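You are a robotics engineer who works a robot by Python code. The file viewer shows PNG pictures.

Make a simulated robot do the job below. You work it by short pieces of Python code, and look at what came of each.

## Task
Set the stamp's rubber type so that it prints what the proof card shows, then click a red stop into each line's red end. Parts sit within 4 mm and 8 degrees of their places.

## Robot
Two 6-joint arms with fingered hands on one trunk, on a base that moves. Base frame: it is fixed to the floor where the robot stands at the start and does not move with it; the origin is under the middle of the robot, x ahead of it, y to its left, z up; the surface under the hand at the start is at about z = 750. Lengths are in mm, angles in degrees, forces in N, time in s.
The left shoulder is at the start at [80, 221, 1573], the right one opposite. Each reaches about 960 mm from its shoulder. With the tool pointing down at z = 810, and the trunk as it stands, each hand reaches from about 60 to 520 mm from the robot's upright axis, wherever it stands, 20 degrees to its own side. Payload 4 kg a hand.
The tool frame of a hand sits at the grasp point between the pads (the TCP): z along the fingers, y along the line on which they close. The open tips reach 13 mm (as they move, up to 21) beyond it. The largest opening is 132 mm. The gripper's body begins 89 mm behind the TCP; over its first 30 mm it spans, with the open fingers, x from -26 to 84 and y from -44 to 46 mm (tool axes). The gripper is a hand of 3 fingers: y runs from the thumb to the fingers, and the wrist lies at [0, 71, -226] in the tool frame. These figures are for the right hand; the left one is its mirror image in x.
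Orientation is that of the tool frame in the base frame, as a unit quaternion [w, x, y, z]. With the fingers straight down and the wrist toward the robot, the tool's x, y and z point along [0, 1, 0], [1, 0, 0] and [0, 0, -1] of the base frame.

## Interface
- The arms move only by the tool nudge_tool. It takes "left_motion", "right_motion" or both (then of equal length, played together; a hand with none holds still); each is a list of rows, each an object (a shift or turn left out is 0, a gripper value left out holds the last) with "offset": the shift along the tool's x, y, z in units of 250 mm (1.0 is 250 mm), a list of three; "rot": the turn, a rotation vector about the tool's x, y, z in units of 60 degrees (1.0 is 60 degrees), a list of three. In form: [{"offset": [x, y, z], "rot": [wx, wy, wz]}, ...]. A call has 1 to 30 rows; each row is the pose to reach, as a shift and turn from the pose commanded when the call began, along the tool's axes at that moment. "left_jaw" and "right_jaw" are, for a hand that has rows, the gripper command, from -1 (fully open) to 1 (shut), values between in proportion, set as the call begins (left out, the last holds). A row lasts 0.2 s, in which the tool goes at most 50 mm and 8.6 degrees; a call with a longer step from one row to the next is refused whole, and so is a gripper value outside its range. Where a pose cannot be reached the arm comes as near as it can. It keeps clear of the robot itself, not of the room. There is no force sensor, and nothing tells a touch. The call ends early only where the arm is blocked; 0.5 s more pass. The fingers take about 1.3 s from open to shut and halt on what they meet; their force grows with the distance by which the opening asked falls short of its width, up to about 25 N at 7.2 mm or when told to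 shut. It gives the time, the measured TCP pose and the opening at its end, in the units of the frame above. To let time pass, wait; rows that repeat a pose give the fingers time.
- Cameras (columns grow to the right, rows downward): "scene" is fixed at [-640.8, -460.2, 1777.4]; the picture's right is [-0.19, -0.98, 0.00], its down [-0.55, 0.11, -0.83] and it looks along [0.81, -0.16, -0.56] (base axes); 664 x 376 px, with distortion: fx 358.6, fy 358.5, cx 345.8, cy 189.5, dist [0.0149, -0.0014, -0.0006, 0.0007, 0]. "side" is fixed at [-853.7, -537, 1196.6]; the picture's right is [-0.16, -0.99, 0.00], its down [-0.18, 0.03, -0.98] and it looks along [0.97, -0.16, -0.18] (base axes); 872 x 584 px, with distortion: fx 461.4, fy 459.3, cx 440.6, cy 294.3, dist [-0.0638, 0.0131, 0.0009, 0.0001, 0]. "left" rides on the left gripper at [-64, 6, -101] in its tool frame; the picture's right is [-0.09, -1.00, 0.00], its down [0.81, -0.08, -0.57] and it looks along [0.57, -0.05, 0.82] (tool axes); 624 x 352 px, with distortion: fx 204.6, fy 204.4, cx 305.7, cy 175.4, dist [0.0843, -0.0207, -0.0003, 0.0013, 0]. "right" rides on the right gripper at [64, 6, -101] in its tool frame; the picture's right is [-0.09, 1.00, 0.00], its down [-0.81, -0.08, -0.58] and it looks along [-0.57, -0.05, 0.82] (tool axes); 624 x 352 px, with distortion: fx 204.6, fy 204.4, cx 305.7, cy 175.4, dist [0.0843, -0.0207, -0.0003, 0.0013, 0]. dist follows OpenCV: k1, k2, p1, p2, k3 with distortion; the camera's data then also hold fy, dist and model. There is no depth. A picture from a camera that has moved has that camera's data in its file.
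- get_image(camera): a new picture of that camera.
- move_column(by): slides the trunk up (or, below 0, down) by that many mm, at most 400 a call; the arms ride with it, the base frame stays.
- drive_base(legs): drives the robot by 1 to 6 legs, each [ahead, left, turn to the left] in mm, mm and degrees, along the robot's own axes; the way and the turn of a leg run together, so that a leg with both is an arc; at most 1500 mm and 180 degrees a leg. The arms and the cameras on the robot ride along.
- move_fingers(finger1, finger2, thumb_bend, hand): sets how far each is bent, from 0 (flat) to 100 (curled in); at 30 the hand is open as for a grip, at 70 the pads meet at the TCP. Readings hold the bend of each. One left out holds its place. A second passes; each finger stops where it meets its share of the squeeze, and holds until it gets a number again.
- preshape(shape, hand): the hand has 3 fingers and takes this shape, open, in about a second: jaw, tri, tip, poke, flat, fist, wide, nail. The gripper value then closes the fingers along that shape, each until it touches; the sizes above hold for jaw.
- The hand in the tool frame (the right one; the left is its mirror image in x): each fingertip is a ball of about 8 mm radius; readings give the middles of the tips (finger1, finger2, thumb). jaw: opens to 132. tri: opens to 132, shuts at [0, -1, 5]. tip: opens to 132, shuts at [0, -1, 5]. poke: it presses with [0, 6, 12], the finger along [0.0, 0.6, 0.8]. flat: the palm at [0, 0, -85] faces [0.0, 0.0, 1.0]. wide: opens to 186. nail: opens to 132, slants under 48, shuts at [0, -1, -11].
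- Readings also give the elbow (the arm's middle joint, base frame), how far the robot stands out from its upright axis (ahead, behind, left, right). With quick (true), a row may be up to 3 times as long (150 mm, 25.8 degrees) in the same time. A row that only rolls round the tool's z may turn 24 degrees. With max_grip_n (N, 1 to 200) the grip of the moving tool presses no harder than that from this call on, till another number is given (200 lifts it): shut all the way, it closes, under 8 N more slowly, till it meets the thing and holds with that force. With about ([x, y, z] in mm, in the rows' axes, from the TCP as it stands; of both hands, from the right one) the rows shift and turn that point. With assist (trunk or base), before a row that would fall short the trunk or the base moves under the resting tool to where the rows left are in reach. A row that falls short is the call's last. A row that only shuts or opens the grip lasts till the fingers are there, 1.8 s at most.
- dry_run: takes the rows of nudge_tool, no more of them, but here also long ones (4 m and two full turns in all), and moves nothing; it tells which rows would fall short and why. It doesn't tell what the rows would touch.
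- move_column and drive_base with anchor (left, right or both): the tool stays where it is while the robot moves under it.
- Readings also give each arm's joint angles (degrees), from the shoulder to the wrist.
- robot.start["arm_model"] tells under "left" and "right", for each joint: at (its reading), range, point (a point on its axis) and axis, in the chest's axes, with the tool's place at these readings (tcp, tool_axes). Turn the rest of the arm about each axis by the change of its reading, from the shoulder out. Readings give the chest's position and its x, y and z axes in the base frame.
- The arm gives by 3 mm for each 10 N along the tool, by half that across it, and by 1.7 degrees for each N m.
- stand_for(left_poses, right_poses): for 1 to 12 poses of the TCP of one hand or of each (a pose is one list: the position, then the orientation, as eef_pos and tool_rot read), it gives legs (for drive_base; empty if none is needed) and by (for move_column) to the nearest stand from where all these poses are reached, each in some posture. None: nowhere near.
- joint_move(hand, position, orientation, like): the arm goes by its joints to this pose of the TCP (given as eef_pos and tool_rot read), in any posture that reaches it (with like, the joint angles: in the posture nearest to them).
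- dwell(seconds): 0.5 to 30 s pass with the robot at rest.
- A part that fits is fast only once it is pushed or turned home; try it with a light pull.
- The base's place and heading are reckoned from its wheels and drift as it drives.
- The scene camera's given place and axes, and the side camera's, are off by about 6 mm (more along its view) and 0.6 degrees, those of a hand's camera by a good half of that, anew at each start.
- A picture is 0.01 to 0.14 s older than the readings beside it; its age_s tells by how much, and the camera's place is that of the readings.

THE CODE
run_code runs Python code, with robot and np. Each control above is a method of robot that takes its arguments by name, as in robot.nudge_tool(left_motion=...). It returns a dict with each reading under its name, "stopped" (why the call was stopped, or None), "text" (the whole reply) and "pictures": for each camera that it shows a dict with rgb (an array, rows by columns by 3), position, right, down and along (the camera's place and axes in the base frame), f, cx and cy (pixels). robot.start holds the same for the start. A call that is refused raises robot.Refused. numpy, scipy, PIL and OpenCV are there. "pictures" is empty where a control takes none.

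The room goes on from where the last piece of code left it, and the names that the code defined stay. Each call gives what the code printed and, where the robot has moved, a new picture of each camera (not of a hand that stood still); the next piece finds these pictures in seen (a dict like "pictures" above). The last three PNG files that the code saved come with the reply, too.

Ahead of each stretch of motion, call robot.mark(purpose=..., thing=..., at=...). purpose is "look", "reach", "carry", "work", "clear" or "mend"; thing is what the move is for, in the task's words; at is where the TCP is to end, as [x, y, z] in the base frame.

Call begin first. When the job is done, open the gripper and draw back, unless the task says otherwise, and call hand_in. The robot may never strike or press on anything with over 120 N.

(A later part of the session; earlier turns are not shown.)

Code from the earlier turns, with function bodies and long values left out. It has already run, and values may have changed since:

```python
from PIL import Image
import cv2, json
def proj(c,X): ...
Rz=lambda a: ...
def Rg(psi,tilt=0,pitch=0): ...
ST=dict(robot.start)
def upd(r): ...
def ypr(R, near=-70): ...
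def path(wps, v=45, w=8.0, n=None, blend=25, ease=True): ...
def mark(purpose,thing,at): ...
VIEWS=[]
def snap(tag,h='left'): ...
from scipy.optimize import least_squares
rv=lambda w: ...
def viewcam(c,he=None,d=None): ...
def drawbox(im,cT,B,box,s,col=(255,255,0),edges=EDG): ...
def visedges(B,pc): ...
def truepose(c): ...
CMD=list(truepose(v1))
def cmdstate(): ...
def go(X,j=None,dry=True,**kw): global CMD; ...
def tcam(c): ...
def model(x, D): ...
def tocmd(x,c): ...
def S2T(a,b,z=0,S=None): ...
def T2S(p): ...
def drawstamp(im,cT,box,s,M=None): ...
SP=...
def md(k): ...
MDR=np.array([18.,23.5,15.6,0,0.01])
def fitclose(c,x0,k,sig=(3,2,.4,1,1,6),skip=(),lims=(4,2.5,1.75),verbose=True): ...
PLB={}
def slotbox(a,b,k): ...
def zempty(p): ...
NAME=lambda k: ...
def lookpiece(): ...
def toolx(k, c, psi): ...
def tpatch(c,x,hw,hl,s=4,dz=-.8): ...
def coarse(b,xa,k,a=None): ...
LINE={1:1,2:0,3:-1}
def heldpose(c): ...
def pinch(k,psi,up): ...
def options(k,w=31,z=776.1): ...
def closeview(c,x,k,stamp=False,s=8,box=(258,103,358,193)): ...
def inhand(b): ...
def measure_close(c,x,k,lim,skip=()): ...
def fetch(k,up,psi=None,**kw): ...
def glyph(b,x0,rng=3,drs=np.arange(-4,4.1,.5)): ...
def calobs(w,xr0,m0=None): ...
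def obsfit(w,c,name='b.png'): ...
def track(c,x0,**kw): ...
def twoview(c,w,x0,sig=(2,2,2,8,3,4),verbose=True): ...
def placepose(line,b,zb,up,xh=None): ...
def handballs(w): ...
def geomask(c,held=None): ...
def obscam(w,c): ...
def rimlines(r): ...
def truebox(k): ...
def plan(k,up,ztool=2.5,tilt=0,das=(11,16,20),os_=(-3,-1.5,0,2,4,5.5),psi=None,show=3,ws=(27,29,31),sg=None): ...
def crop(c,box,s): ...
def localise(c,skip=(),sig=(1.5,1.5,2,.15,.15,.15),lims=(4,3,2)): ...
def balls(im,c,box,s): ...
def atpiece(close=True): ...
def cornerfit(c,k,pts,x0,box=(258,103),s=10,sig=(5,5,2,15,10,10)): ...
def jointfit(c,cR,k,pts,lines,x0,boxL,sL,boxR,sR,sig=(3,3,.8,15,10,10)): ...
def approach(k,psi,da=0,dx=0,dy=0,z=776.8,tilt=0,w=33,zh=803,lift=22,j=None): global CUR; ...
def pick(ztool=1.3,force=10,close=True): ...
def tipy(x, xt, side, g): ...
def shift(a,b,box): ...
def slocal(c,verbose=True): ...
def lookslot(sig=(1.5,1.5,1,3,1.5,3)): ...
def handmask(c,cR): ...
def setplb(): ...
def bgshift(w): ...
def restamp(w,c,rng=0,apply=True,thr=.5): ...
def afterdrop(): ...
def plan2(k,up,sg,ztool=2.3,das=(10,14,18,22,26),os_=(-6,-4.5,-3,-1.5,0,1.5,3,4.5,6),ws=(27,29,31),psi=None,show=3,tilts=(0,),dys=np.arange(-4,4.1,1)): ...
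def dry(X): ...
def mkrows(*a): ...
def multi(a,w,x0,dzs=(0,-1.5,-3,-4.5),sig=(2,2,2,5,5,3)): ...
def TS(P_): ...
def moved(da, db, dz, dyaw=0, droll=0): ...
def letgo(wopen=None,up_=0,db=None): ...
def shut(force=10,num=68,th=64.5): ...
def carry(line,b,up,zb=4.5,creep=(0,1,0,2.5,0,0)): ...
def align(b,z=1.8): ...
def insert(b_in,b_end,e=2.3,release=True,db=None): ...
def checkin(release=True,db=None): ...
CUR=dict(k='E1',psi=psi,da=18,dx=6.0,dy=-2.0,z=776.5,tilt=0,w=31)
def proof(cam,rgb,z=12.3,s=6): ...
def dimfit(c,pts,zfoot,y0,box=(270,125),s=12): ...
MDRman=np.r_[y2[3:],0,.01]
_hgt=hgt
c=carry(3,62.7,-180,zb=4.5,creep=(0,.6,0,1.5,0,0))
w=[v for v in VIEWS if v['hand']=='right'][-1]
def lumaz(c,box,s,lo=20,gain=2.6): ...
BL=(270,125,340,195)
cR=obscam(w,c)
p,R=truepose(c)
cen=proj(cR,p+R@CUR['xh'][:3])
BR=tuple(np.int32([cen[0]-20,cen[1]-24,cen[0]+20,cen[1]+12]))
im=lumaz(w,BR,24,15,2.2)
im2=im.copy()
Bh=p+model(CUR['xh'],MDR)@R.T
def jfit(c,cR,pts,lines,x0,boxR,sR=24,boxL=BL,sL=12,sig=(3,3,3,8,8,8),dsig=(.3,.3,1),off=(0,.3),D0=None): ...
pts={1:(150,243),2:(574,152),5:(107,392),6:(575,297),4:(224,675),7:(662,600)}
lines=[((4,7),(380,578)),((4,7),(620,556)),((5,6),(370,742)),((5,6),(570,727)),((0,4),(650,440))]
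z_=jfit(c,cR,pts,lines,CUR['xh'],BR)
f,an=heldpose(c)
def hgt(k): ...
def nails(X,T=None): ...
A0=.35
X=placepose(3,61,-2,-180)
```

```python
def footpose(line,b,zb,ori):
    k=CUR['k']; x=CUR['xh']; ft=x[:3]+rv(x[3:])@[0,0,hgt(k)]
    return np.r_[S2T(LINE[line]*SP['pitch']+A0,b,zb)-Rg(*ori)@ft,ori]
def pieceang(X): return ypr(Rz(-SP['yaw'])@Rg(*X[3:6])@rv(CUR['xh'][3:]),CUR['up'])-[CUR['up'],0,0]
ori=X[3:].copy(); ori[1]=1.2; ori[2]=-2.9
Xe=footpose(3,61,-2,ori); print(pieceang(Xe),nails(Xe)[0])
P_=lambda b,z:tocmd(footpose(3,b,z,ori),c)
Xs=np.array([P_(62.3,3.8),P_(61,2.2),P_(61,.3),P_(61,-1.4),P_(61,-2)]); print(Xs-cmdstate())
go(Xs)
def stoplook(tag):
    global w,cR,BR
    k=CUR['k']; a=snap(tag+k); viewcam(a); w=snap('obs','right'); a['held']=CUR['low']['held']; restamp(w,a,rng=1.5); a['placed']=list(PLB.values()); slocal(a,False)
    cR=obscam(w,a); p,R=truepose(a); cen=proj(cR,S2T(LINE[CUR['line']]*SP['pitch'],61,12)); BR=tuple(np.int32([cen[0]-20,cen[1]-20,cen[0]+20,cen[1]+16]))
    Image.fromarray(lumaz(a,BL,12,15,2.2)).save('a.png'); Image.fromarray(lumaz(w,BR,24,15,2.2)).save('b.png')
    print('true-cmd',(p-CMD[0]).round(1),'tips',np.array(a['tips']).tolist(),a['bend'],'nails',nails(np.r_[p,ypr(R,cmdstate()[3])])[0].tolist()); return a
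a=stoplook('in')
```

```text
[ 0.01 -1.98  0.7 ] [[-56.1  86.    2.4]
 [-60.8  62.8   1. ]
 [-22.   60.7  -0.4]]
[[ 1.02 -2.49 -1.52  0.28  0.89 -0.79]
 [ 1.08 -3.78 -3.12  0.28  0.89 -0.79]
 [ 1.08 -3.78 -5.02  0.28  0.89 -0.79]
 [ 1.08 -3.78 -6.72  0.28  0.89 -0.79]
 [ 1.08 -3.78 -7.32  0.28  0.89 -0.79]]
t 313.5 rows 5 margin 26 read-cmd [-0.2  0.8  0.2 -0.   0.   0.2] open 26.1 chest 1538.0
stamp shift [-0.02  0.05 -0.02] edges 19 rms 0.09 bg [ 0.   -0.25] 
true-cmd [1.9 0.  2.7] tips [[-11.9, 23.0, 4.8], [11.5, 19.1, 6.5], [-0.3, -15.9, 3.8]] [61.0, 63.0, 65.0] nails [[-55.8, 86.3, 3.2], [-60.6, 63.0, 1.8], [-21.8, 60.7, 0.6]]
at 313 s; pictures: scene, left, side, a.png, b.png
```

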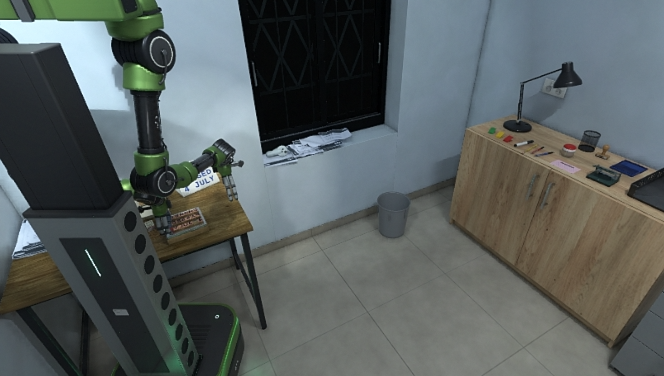

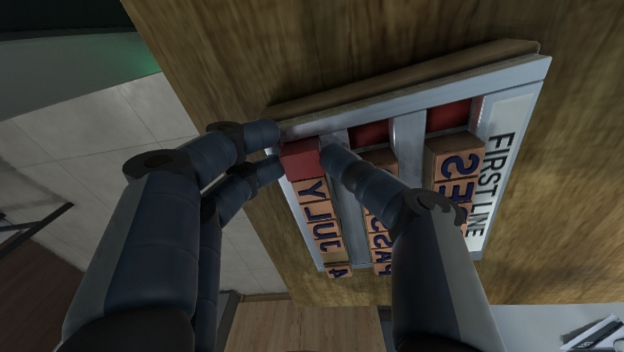

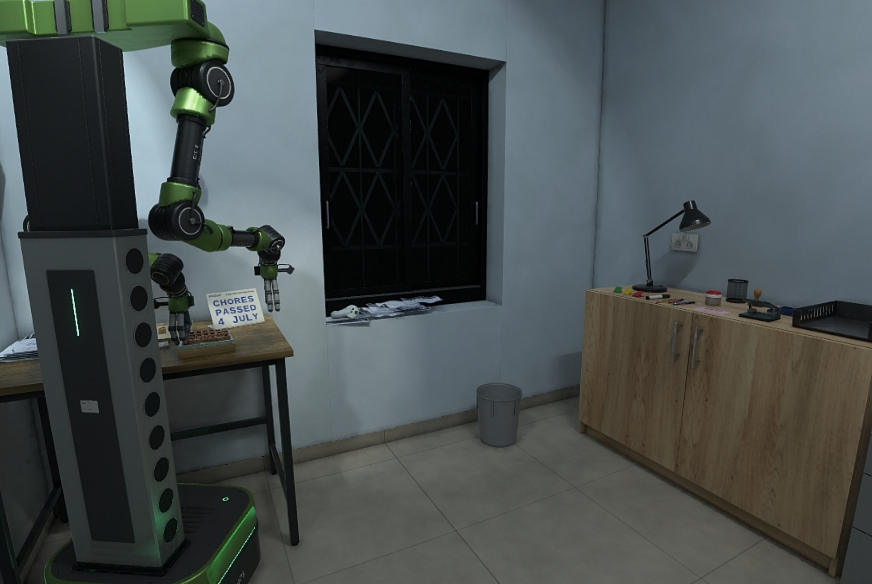

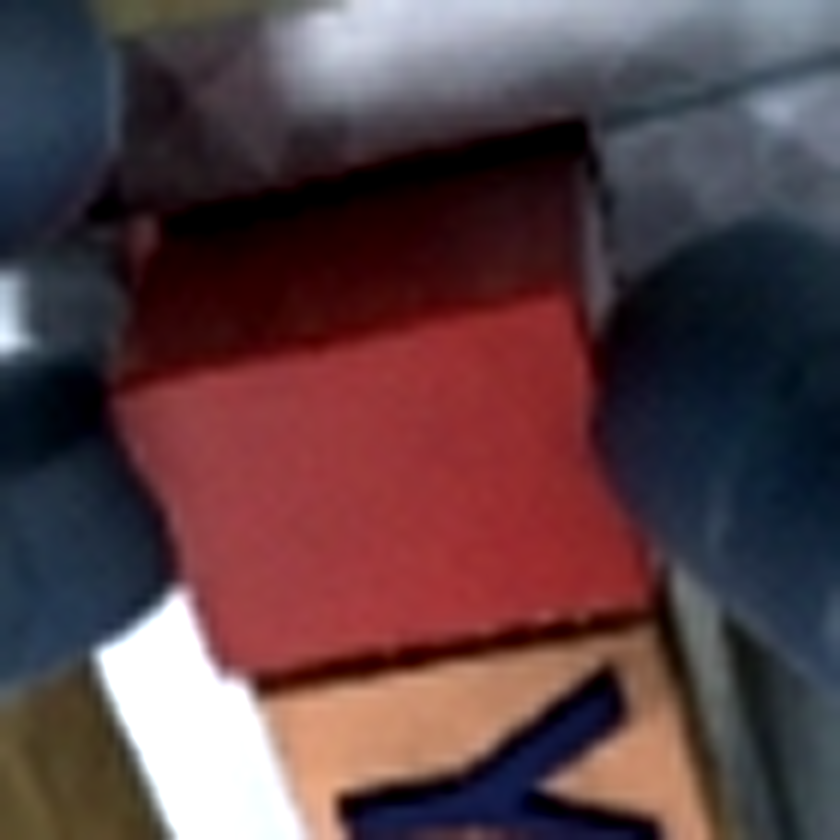

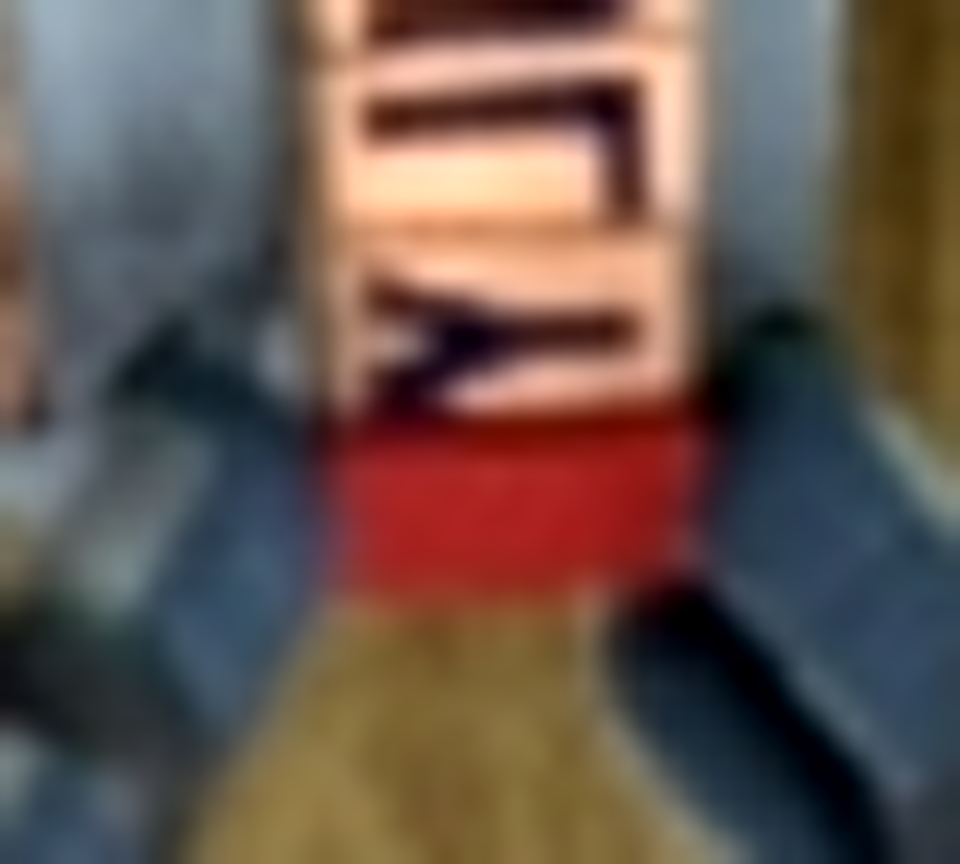

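```python
f,an=heldpose(a); print(f-[-SP['pitch'],0,0],an+[180,0,0]); CUR['in']=a
mark('work','red stop into the red end of line 3',cmdstate())
upd(robot.move_fingers(hand='left',finger2=61,thumb_bend=63.5))
r=stoplook('rel')
```

```text
[ 0.55 61.12 -1.1 ] [-0.32 -1.94  0.96]
stamp shift [-0.01  0.01 -0.06] edges 19 rms 0.1 bg [ 0.   -0.25] 
true-cmd [1.8 0.1 2.7] tips [[-11.9, 23.0, 4.8], [12.4, 22.9, 6.4], [0.0, -20.5, 3.3]] [61.0, 61.0, 63.0] nails [[-55.8, 86.3, 3.2], [-64.5, 63.6, 2.1], [-17.7, 58.9, 0.8]]
at 315 s; pictures: scene, left, side, a.png, b.png
```

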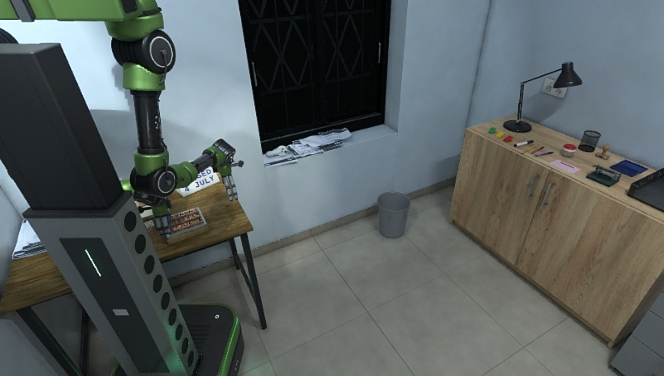

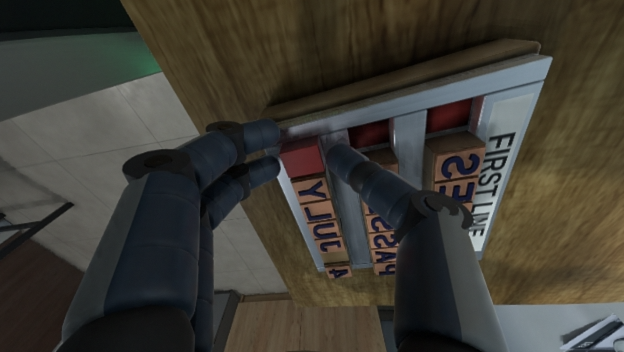

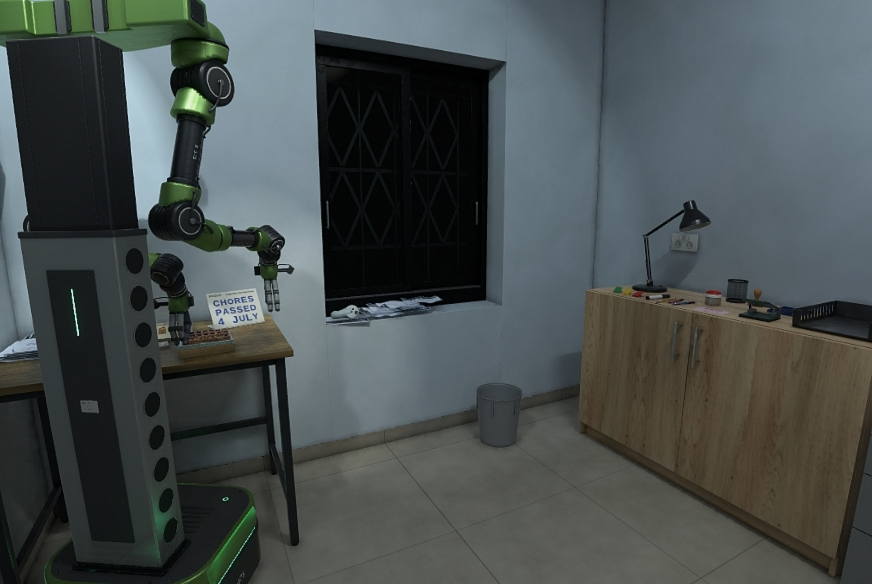

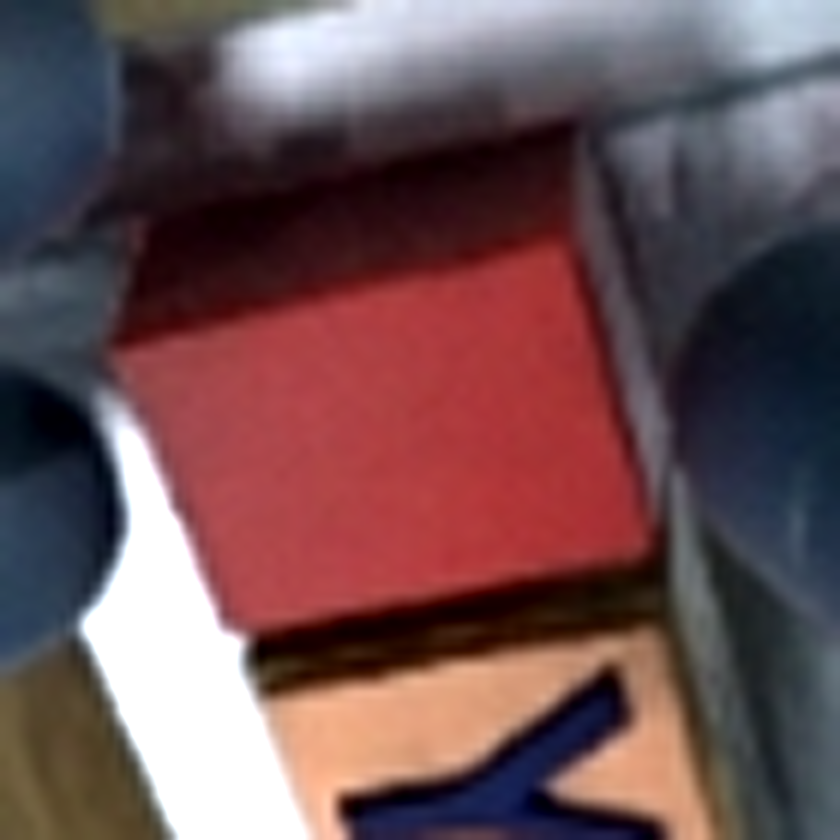

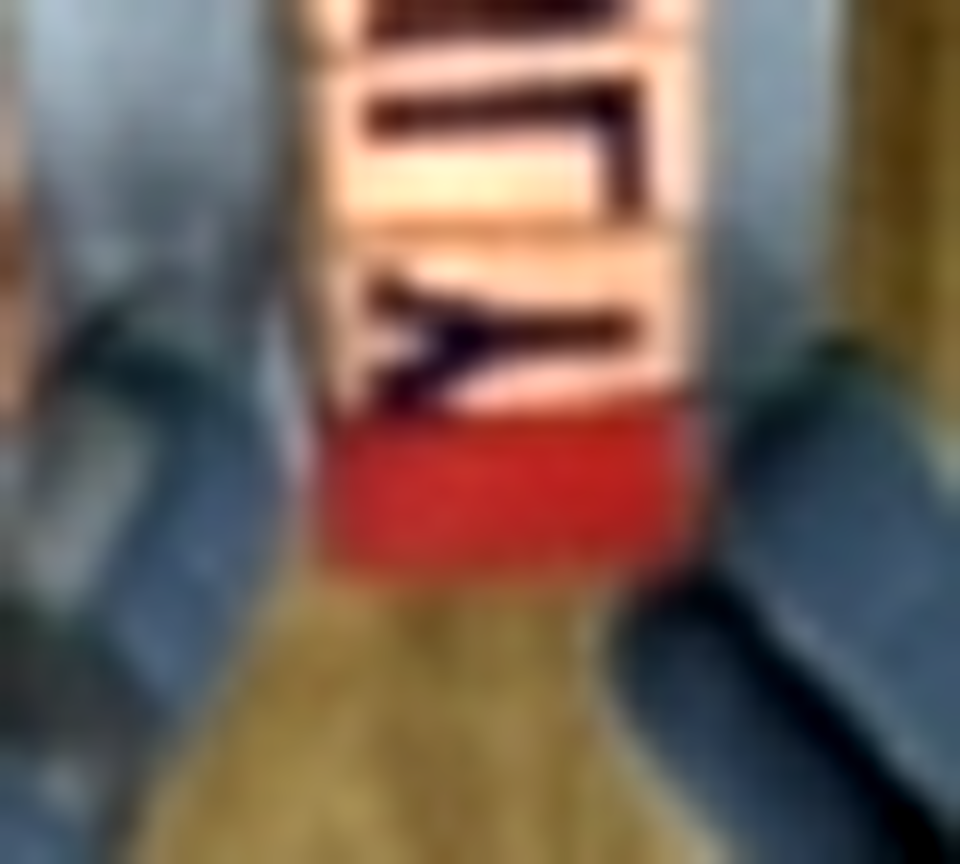

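```python
def stopfit(c,pts,lines,x0=None,sig=(3,3,3,4,4,6)):
    z_=jfit(c,cR,pts,lines,CUR['xh'] if x0 is None else x0,BR,D0=MDR[:3].copy(),dsig=(.02,.02,.02),sig=sig); CUR['xh']=z_[:6]; f,an=heldpose(c); p,R=truepose(c); o=[LINE[CUR['line']]*SP['pitch'],0,0]
    print('foot',f-o,'top',T2S(p+R@z_[:3])-o,'ang',an+[180,0,0]); return z_[:6]
x_in=stopfit(a,{5:(107,392),6:(575,297),4:(224,677),7:(662,602),1:(150,243),2:(574,152)},[((5,6),(370,605)),((5,6),(570,592))])
x_rel=stopfit(r,{5:(112,352),6:(570,233),4:(228,638),7:(655,548)},[((5,6),(370,582)),((5,6),(570,570))])
```

```text
[  7.9    1.53   4.84   3.01  -2.33 -20.45  18.4   23.48  14.33] 
 [ 0.6  0.2  0.  -0.   0.4 -0.7 -1.7 -1.3  0.   1.1  0.8  0.6  0.6  0.7  0.2 -0.   0.4 -0.1  0.1  0.   0.2  0.1  0.1] 
 sd [0.17 0.09 0.24 0.62 0.7  0.43 0.02 0.02 0.02]
foot [ 0.17 60.35 -2.26] top [ 0.03 59.91 13.53] ang [-0.6  -1.59  0.48]
[  6.37   1.67   6.93   1.45   0.35 -21.42  18.39  23.47  14.33] 
 [-0.7 -0.8 -0.   1.   0.3  0.5  0.4 -0.6 -0.4  0.3 -0.5  0.   0.7 -0.4  0.7 -0.2 -0.  -0.   0. ] 
 sd [0.17 0.09 0.25 1.07 0.97 0.5  0.02 0.02 0.02]
foot [-0.16 61.27 -4.37] top [ 0.27 61.48 11.42] ang [ 0.41  0.75 -1.57]
at 315 s; pictures: none, as the robot has not moved
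```

```python
S_in=cmdstate().copy()
go(np.array([S_in+[0,0,3.5,0,0,0],S_in+[0,0,6.2,0,0,0]]),dry=False)
upd(robot.move_fingers(hand='left',finger2=70.5,thumb_bend=68.2))
g=stoplook('regrip')
```

```text
t 315.5 rows 2 margin 26 read-cmd [-0.3  0.4  0.7 -0.   0.1  0.2] open 30.0 chest 1538.0
stamp shift [-0.1   0.04 -0.07] edges 19 rms 0.1 bg [ 0.   -0.12] 
true-cmd [ 1.8 -1.3  2. ] tips [[-11.9, 23.0, 4.8], [11.4, 17.0, 8.1], [-0.1, -11.5, 4.3]] [61.0, 64.0, 68.0] nails [[-56.0, 84.9, 8.8], [-58.9, 61.0, 5.7], [-26.2, 60.8, 5.8]]
at 317 s; pictures: scene, left, side, a.png, b.png
```

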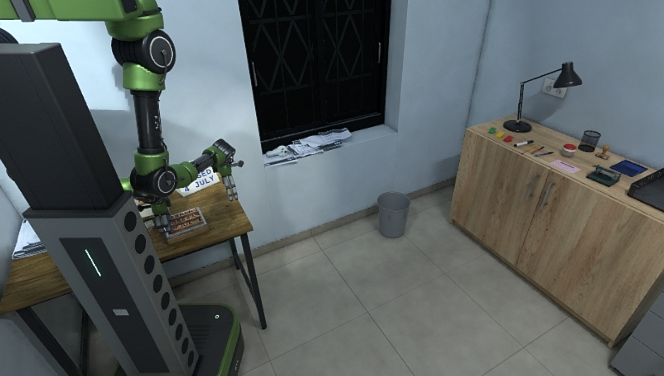

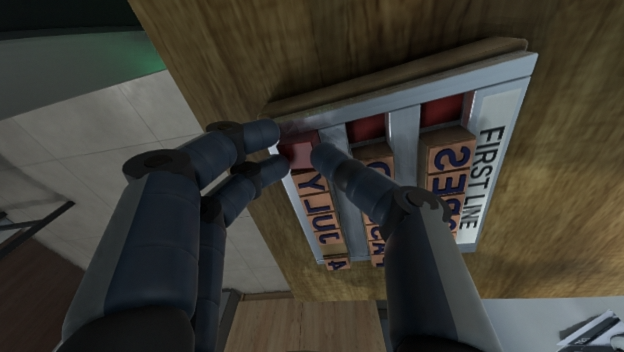

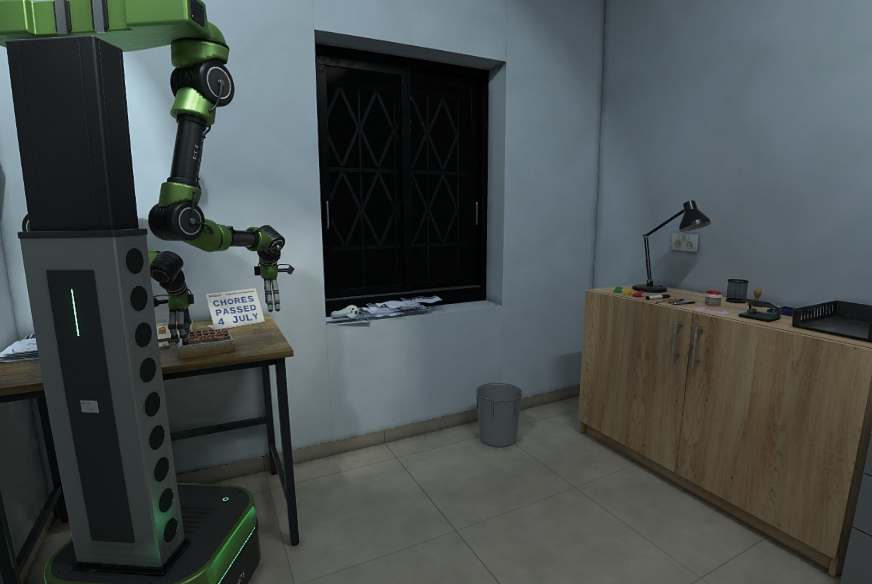

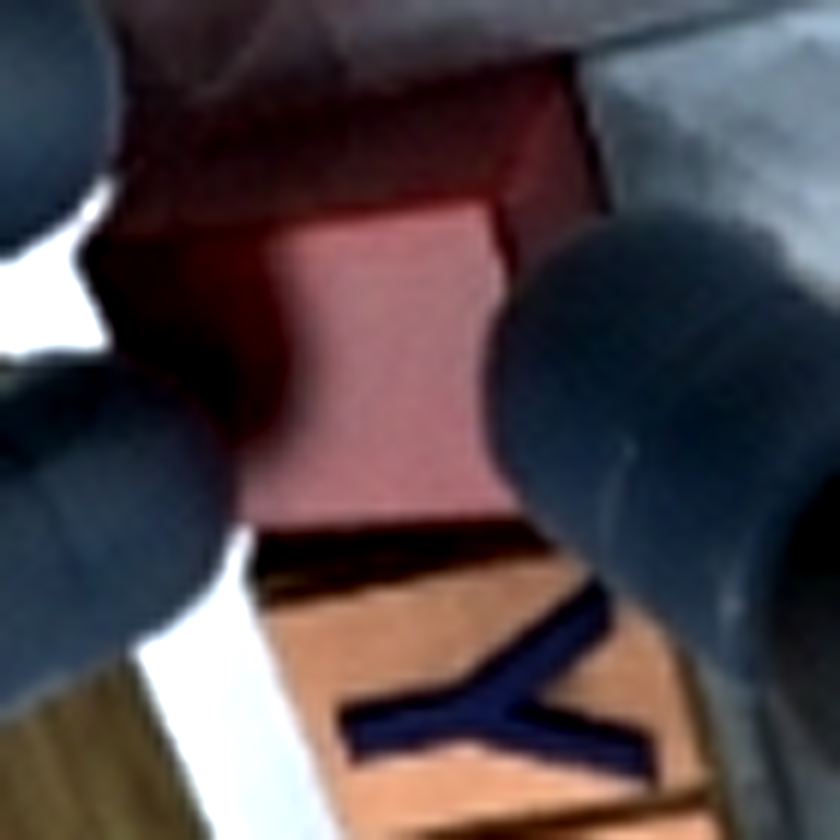

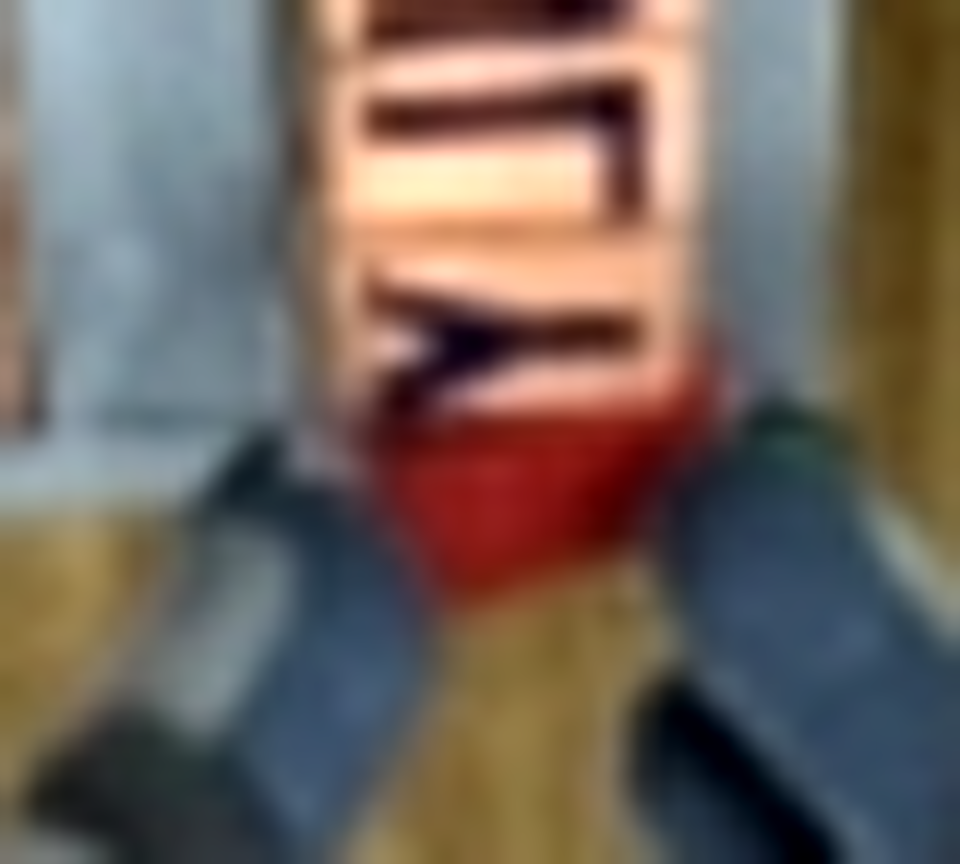

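```python
x0=x_rel+[0,0,6,15,0,0]
x_t=stopfit(g,{5:(88,250),6:(492,200),2:(556,70)},[((5,6),(480,610)),((5,6),(600,560)),((6,7),(455,605))],x0=x0,sig=(3,3,3,20,8,8))
def showfit(c,x):
    im=lumaz(c,BL,12,5,2.2); Pm=model(x,MDR); drawstamp(im,viewcam(c),np.array(BL),12); drawbox(im,tcam(c),Pm[:8],np.array(BL),12); Image.fromarray(im).save('a.png')
    p,R=truepose(c); im2=lumaz(w,BR,24,15,2.2); Bh=p+Pm@R.T; drawstamp(im2,cR,np.array(BR),24); drawbox(im2,cR,Bh[:8],np.array(BR),24); Image.fromarray(im2).save('b.png')
    print(np.array([T2S(q) for q in Bh[:8]]).round(1)-[LINE[CUR['line']]*SP['pitch'],0,0])
showfit(g,x_t)
```

```text
[  6.19   4.99  12.9   18.81  -2.54 -22.47  18.39  23.47  14.33] 
 [-3.3  0.9 -2.6  0.7  2.5 -0.5 -1.4 -0.9  8.4 -0.1  1.1 -0.   0.1 -0.4 -0.1  0.  -0.3 -0.1] 
 sd [0.17 0.14 0.33 0.91 1.14 0.68 0.02 0.02 0.02]
foot [ 1.11 61.15 -4.02] top [-3.18 61.4  11.19] ang [ 1.5   1.35 15.72]
[[-10.34  51.6   -5.6 ]
 [-10.84  70.    -6.  ]
 [ 11.76  70.7    0.4 ]
 [ 12.26  52.4    0.8 ]
 [-14.24  51.8    8.2 ]
 [-14.74  70.2    7.8 ]
 [  7.86  71.    14.1 ]
 [  8.36  52.6   14.6 ]]
at 317 s; pictures: a.png, b.png
```

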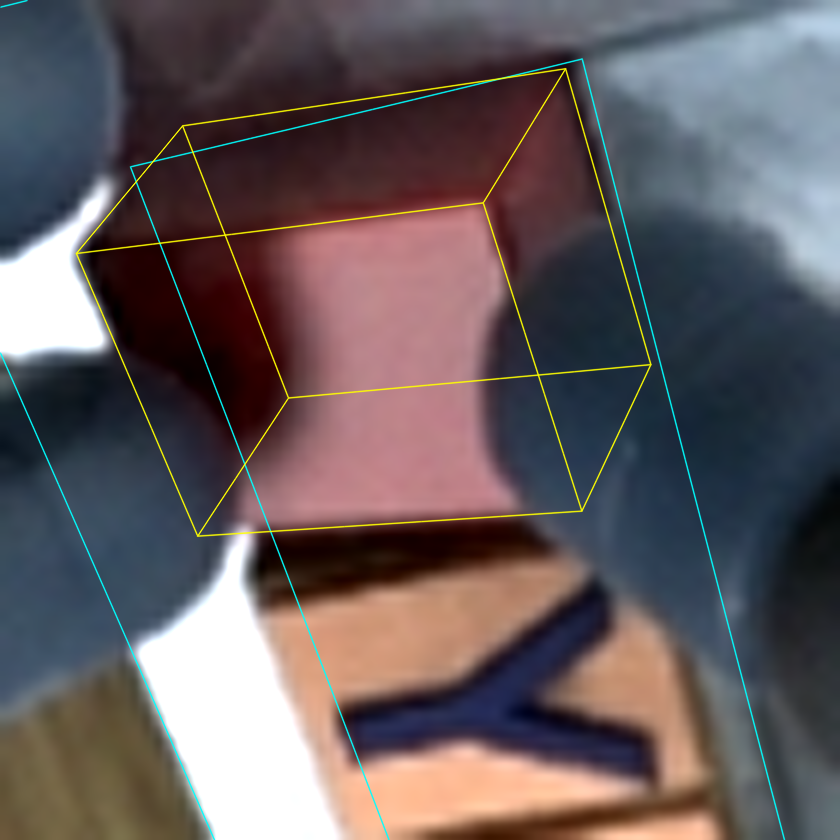

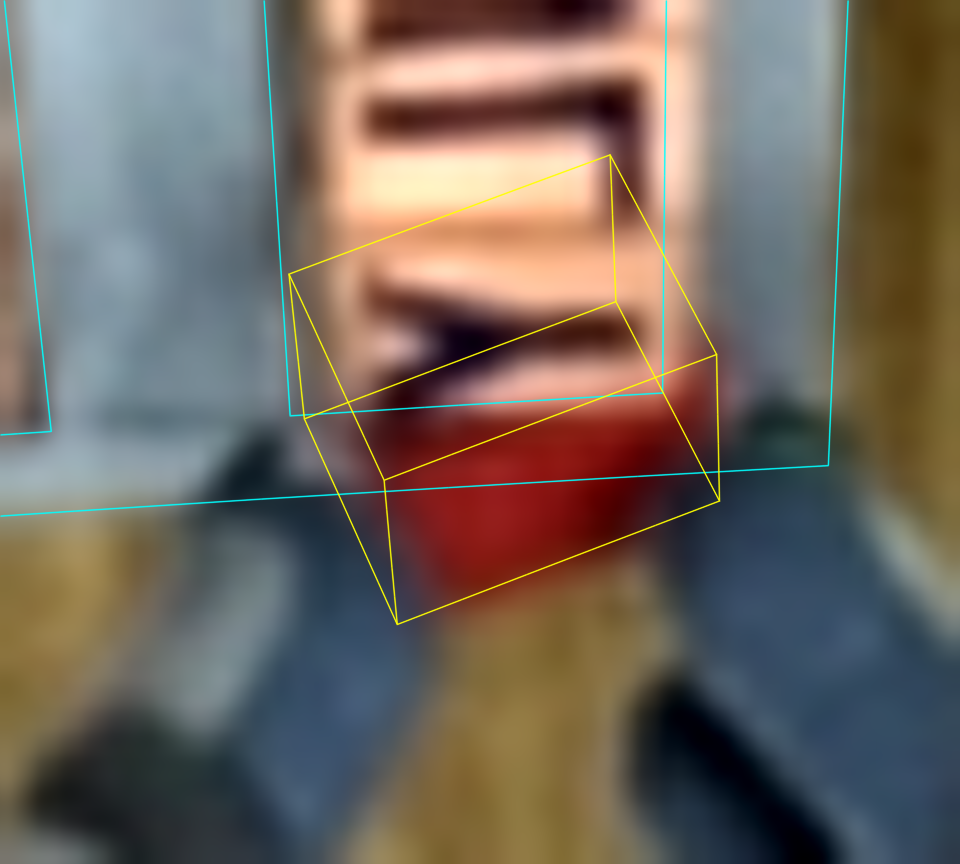

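```python
mark('mend','red stop of line 3: let it settle level',cmdstate())
upd(robot.move_fingers(hand='left',finger2=62,thumb_bend=63.5))
r2_=stoplook('rel2')
```

```text
stamp shift [ 0.05 -0.05 -0.1 ] edges 20 rms 0.09 bg [ 0.   -0.25] 
true-cmd [ 1.5 -0.4  1. ] tips [[-11.9, 23.0, 4.8], [12.0, 21.1, 6.0], [0.0, -19.9, 4.8]] [61.0, 62.0, 63.0] nails [[-56.2, 85.8, 7.8], [-63.1, 62.8, 7.0], [-18.8, 58.6, 3.9]]
at 318 s; pictures: scene, left, side, a.png, b.png
```

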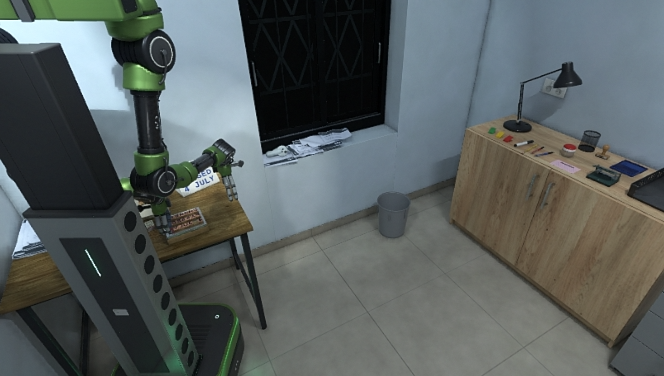

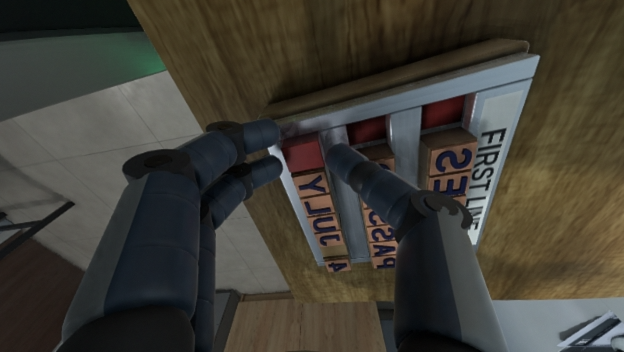

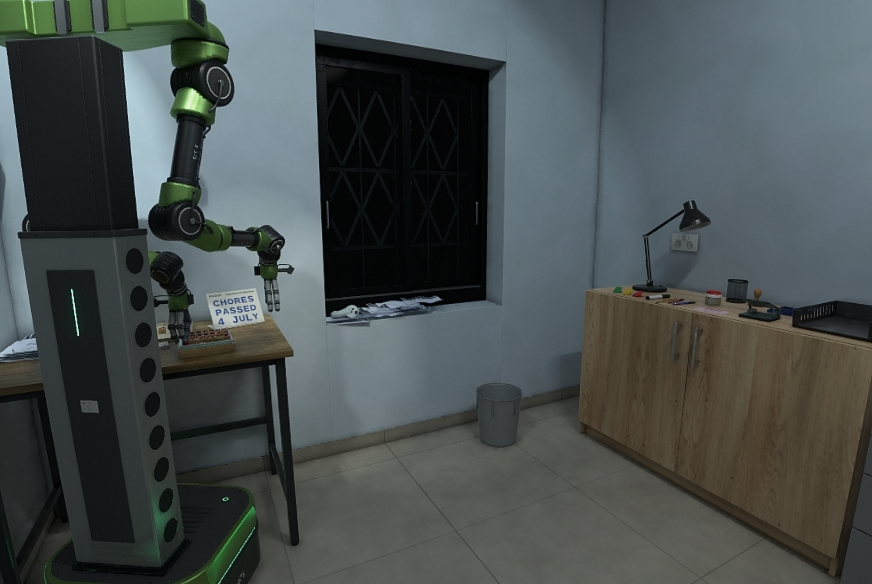

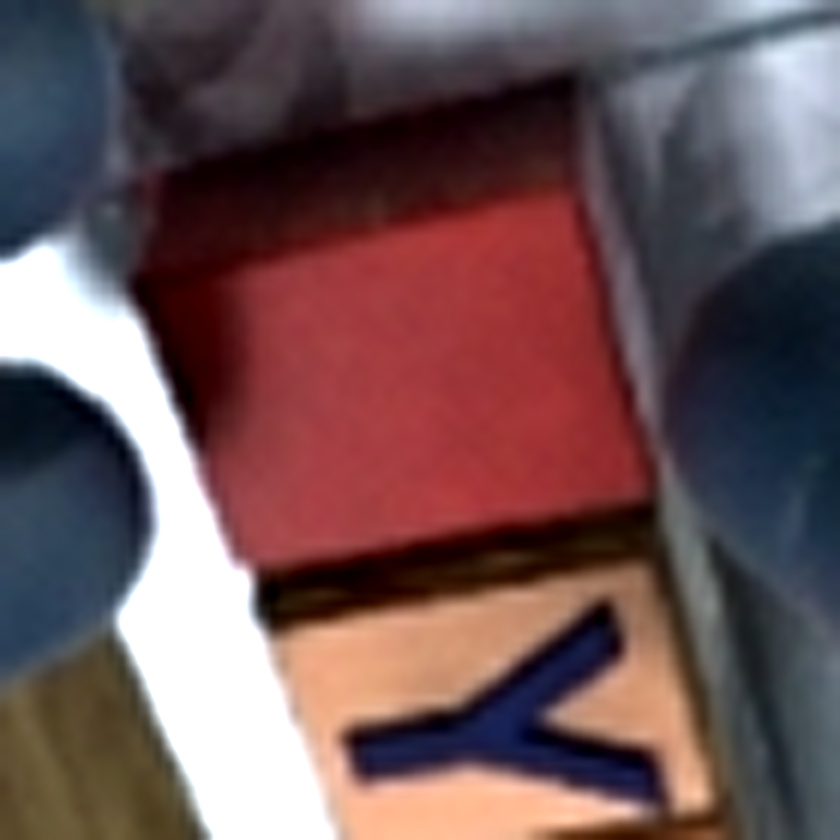

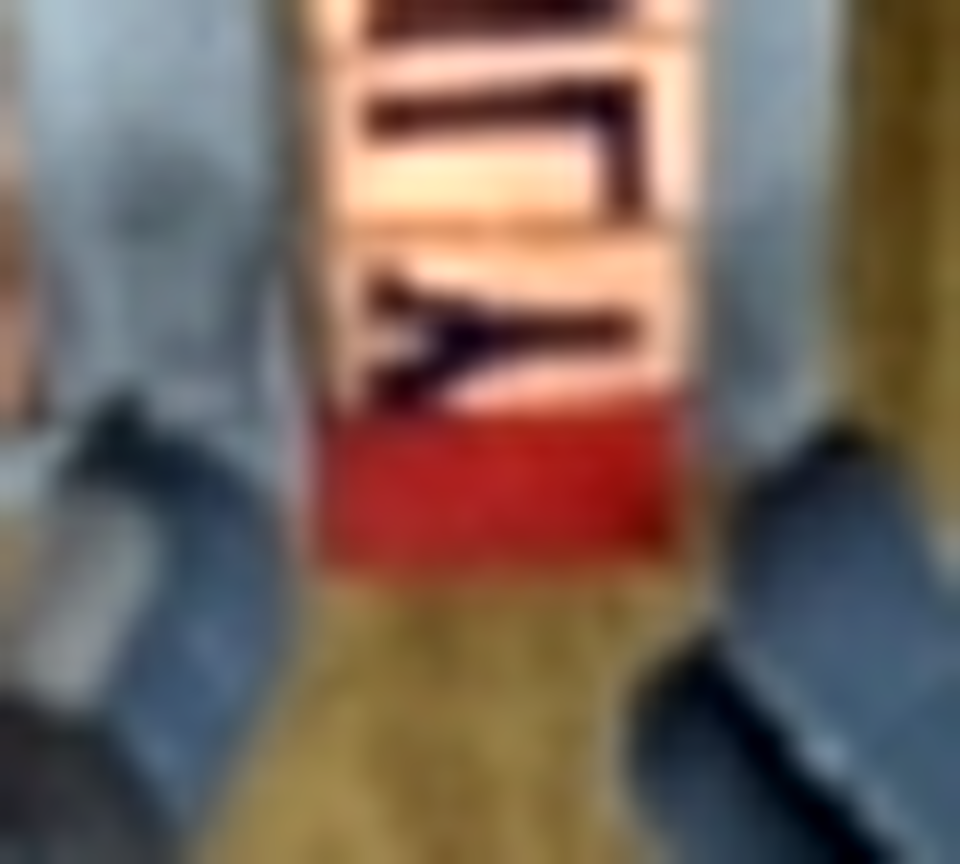

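```python
x_r=stopfit(r2_,{5:(130,283),6:(577,183),4:(238,573),7:(657,497)},[((5,6),(370,579)),((5,6),(570,567))],x0=x_rel+[0,0,6,0,0,0])
N,Tc=nails(np.r_[truepose(r2_)[0],ypr(truepose(r2_)[1],-198)]); print(N,Tc)
im2=lumaz(w,BR,24,15,2.2)
for q in N: cv2.circle(im2,tuple(np.int32((proj(cR,S2T(*q))+[.5,.8]-BR[:2])*24)),6,(255,255,0),-1)
for q in Tc: cv2.circle(im2,tuple(np.int32((proj(cR,S2T(*q))+[.5,.8]-BR[:2])*24)),int(8*15.8),(0,255,0),1)
Image.fromarray(im2).save('b.png'); print(T2S(cR['position']))
```

```text
[  5.58   1.36  11.54   3.83   1.03 -20.56  18.39  23.47  14.33] 
 [-0.3 -0.3  0.2  0.4  0.1  0.4 -0.1 -0.5 -0.  -0.1 -0.3 -0.1 -0.5  0.6  0.2  0.1  0.  -0.   0. ] 
 sd [0.17 0.09 0.26 1.12 1.04 0.5  0.02 0.02 0.02]
foot [ 0.35 61.08 -4.44] top [ 0.22 61.57 11.35] ang [-0.43  1.77  0.49]
[[-56.2  85.8   7.8]
 [-63.1  62.8   7. ]
 [-18.8  58.6   3.9]] [[-55.2  85.7  18.8]
 [-62.   62.7  18. ]
 [-19.5  59.1  16.9]]
[ -11.22 -269.75  187.66]
at 318 s; pictures: b.png
```

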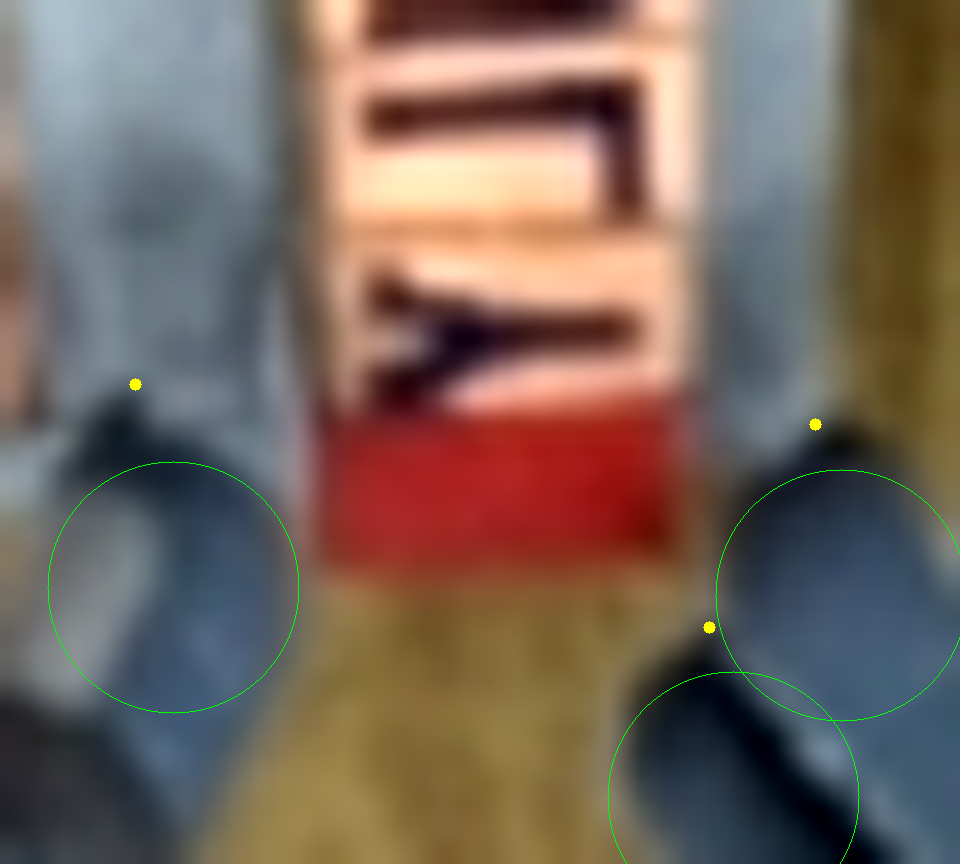

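```python
def dS(da,db,dz): return np.r_[S2T(da,db,dz)-S2T(0,0,0),0,0,0]
S_r=cmdstate().copy(); Nf=N[1]+[-1.6,0,0]
d=np.array([-SP['pitch']+.2,61.3,11.4])-Nf; print(d)
S_c=S_r+dS(*d)
mark('work','press the red stop home in line 3',S_c+dS(0,0,-7))
X=path([S_r,np.r_[S_r+dS(1.5,0,d[2]+4.5),7],np.r_[S_c+dS(0,0,4.5),13],np.r_[S_c+dS(0,0,-7),3.5]]); print((X-S_r)[:,:3].round(1))
go(X)
pr=stoplook('press'); print(ST['left_fingertips'])
```

```text
[23.04 -1.5   4.4 ]
[[ 0.6  0.   3. ]
 [ 4.1 -0.   7.4]
 [13.2 -0.2  8.7]
 [21.2 -0.4  7.8]
 [23.  -0.4  5.1]
 [23.1 -0.4  1.9]
 [23.1 -0.4 -1. ]
 [23.1 -0.4 -2.6]]
t 320.3 rows 8 margin 26 read-cmd [ 0.4 -0.6  4.  -0.2  0.2 -0.1] open 30.0 chest 1536.8
stamp shift [-0.01 -0.32 -0.1 ] edges 21 rms 0.08 bg [-0.25 -0.5 ] 
true-cmd [ 0.9 -0.1  4.4] tips [[-11.9, 23.0, 4.8], [11.6, 21.0, 4.2], [0.0, -19.9, 4.8]] [61.0, 62.0, 63.0] nails [[-33.8, 84.7, 8.6], [-40.3, 62.1, 9.6], [3.6, 57.4, 4.5]]
[[-11.9, 23.0, 4.8], [11.6, 21.0, 4.2], [0.0, -19.9, 4.8]]
at 320 s; pictures: scene, left, side, a.png, b.png
```

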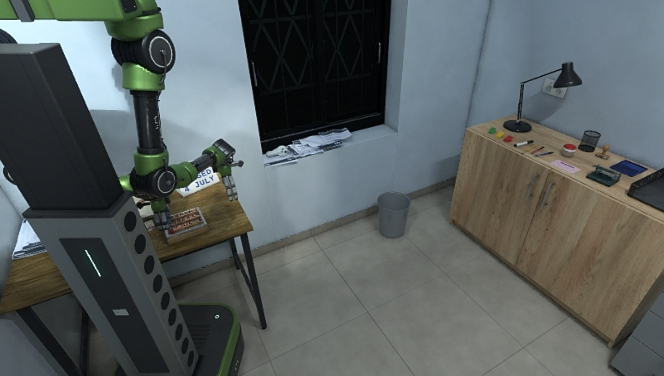

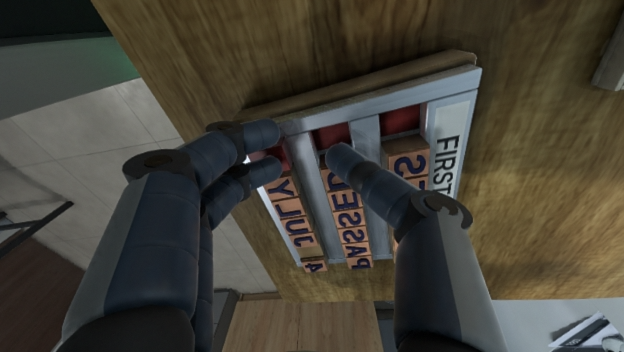

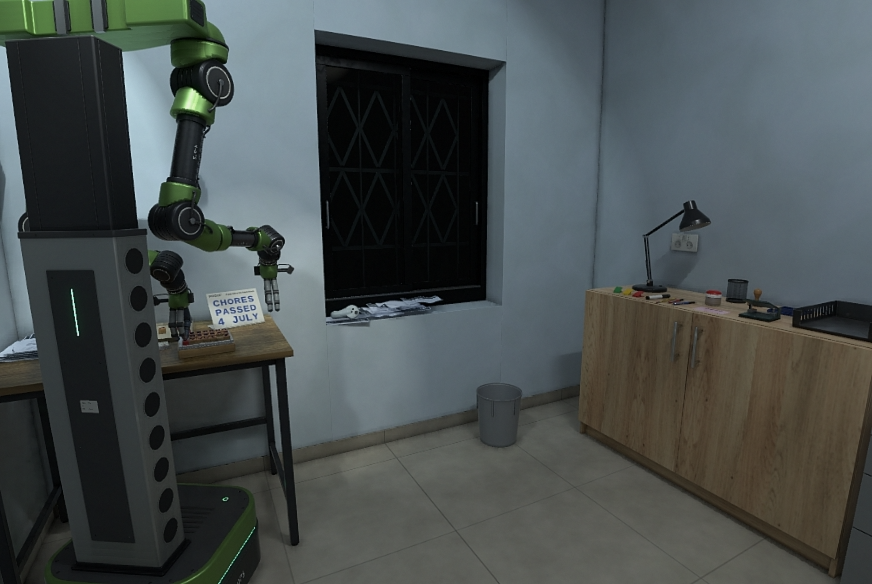

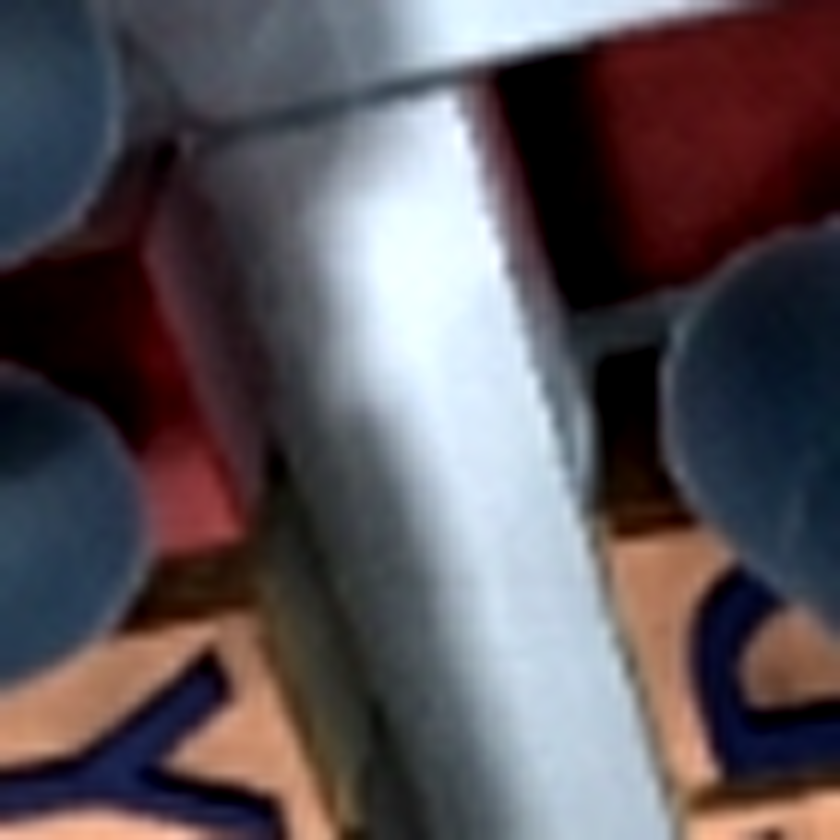

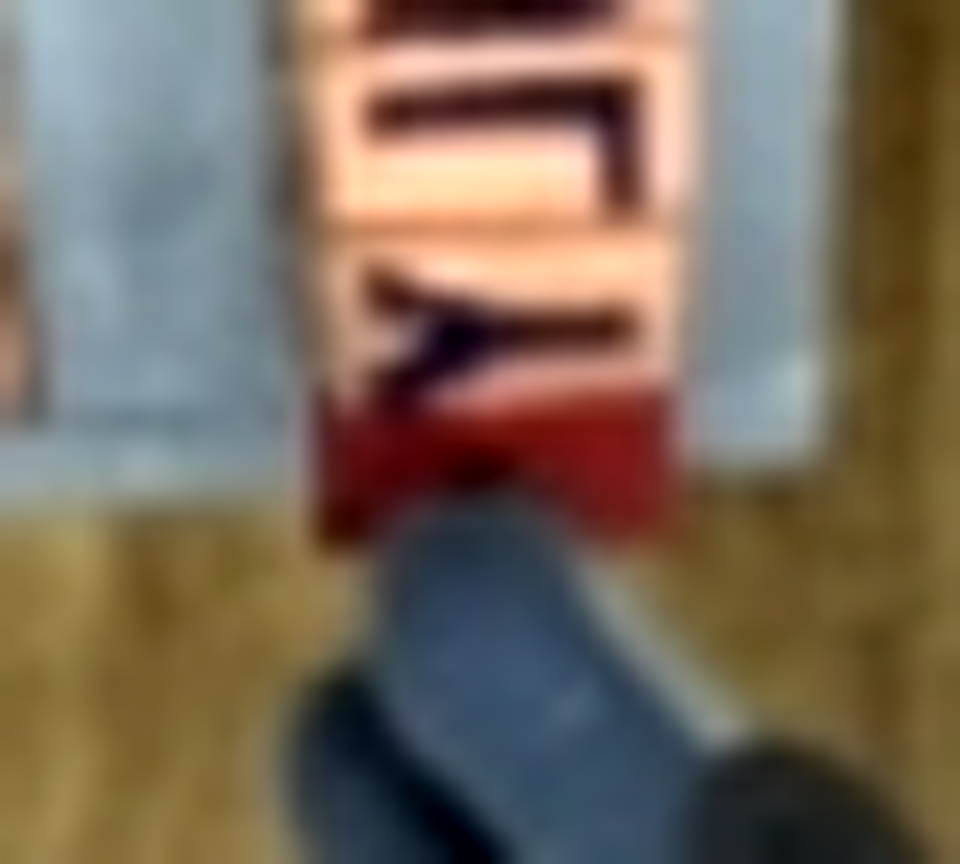

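```python
w_p1=w
go(np.array([S_c+dS(0,0,-9.5),S_c+dS(0,0,-11.5)]),dry=False)
pr2=stoplook('press2')
```

```text
t 321.0 rows 2 margin 31 read-cmd [-1.5  0.1  6.5 -0.2  0.4 -0.5] open 30.0 chest 1538.7
stamp shift [ 0.01 -0.09 -0.11] edges 21 rms 0.09 bg [-0.38 -0.75] 
true-cmd [0.1 0.2 8.6] tips [[-11.9, 23.0, 4.8], [11.6, 21.2, 4.0], [0.0, -19.9, 4.8]] [61.0, 62.0, 63.0] nails [[-34.6, 85.1, 8.4], [-41.4, 62.5, 9.7], [2.7, 57.7, 4.1]]
at 321 s; pictures: scene, side, a.png, b.png
```

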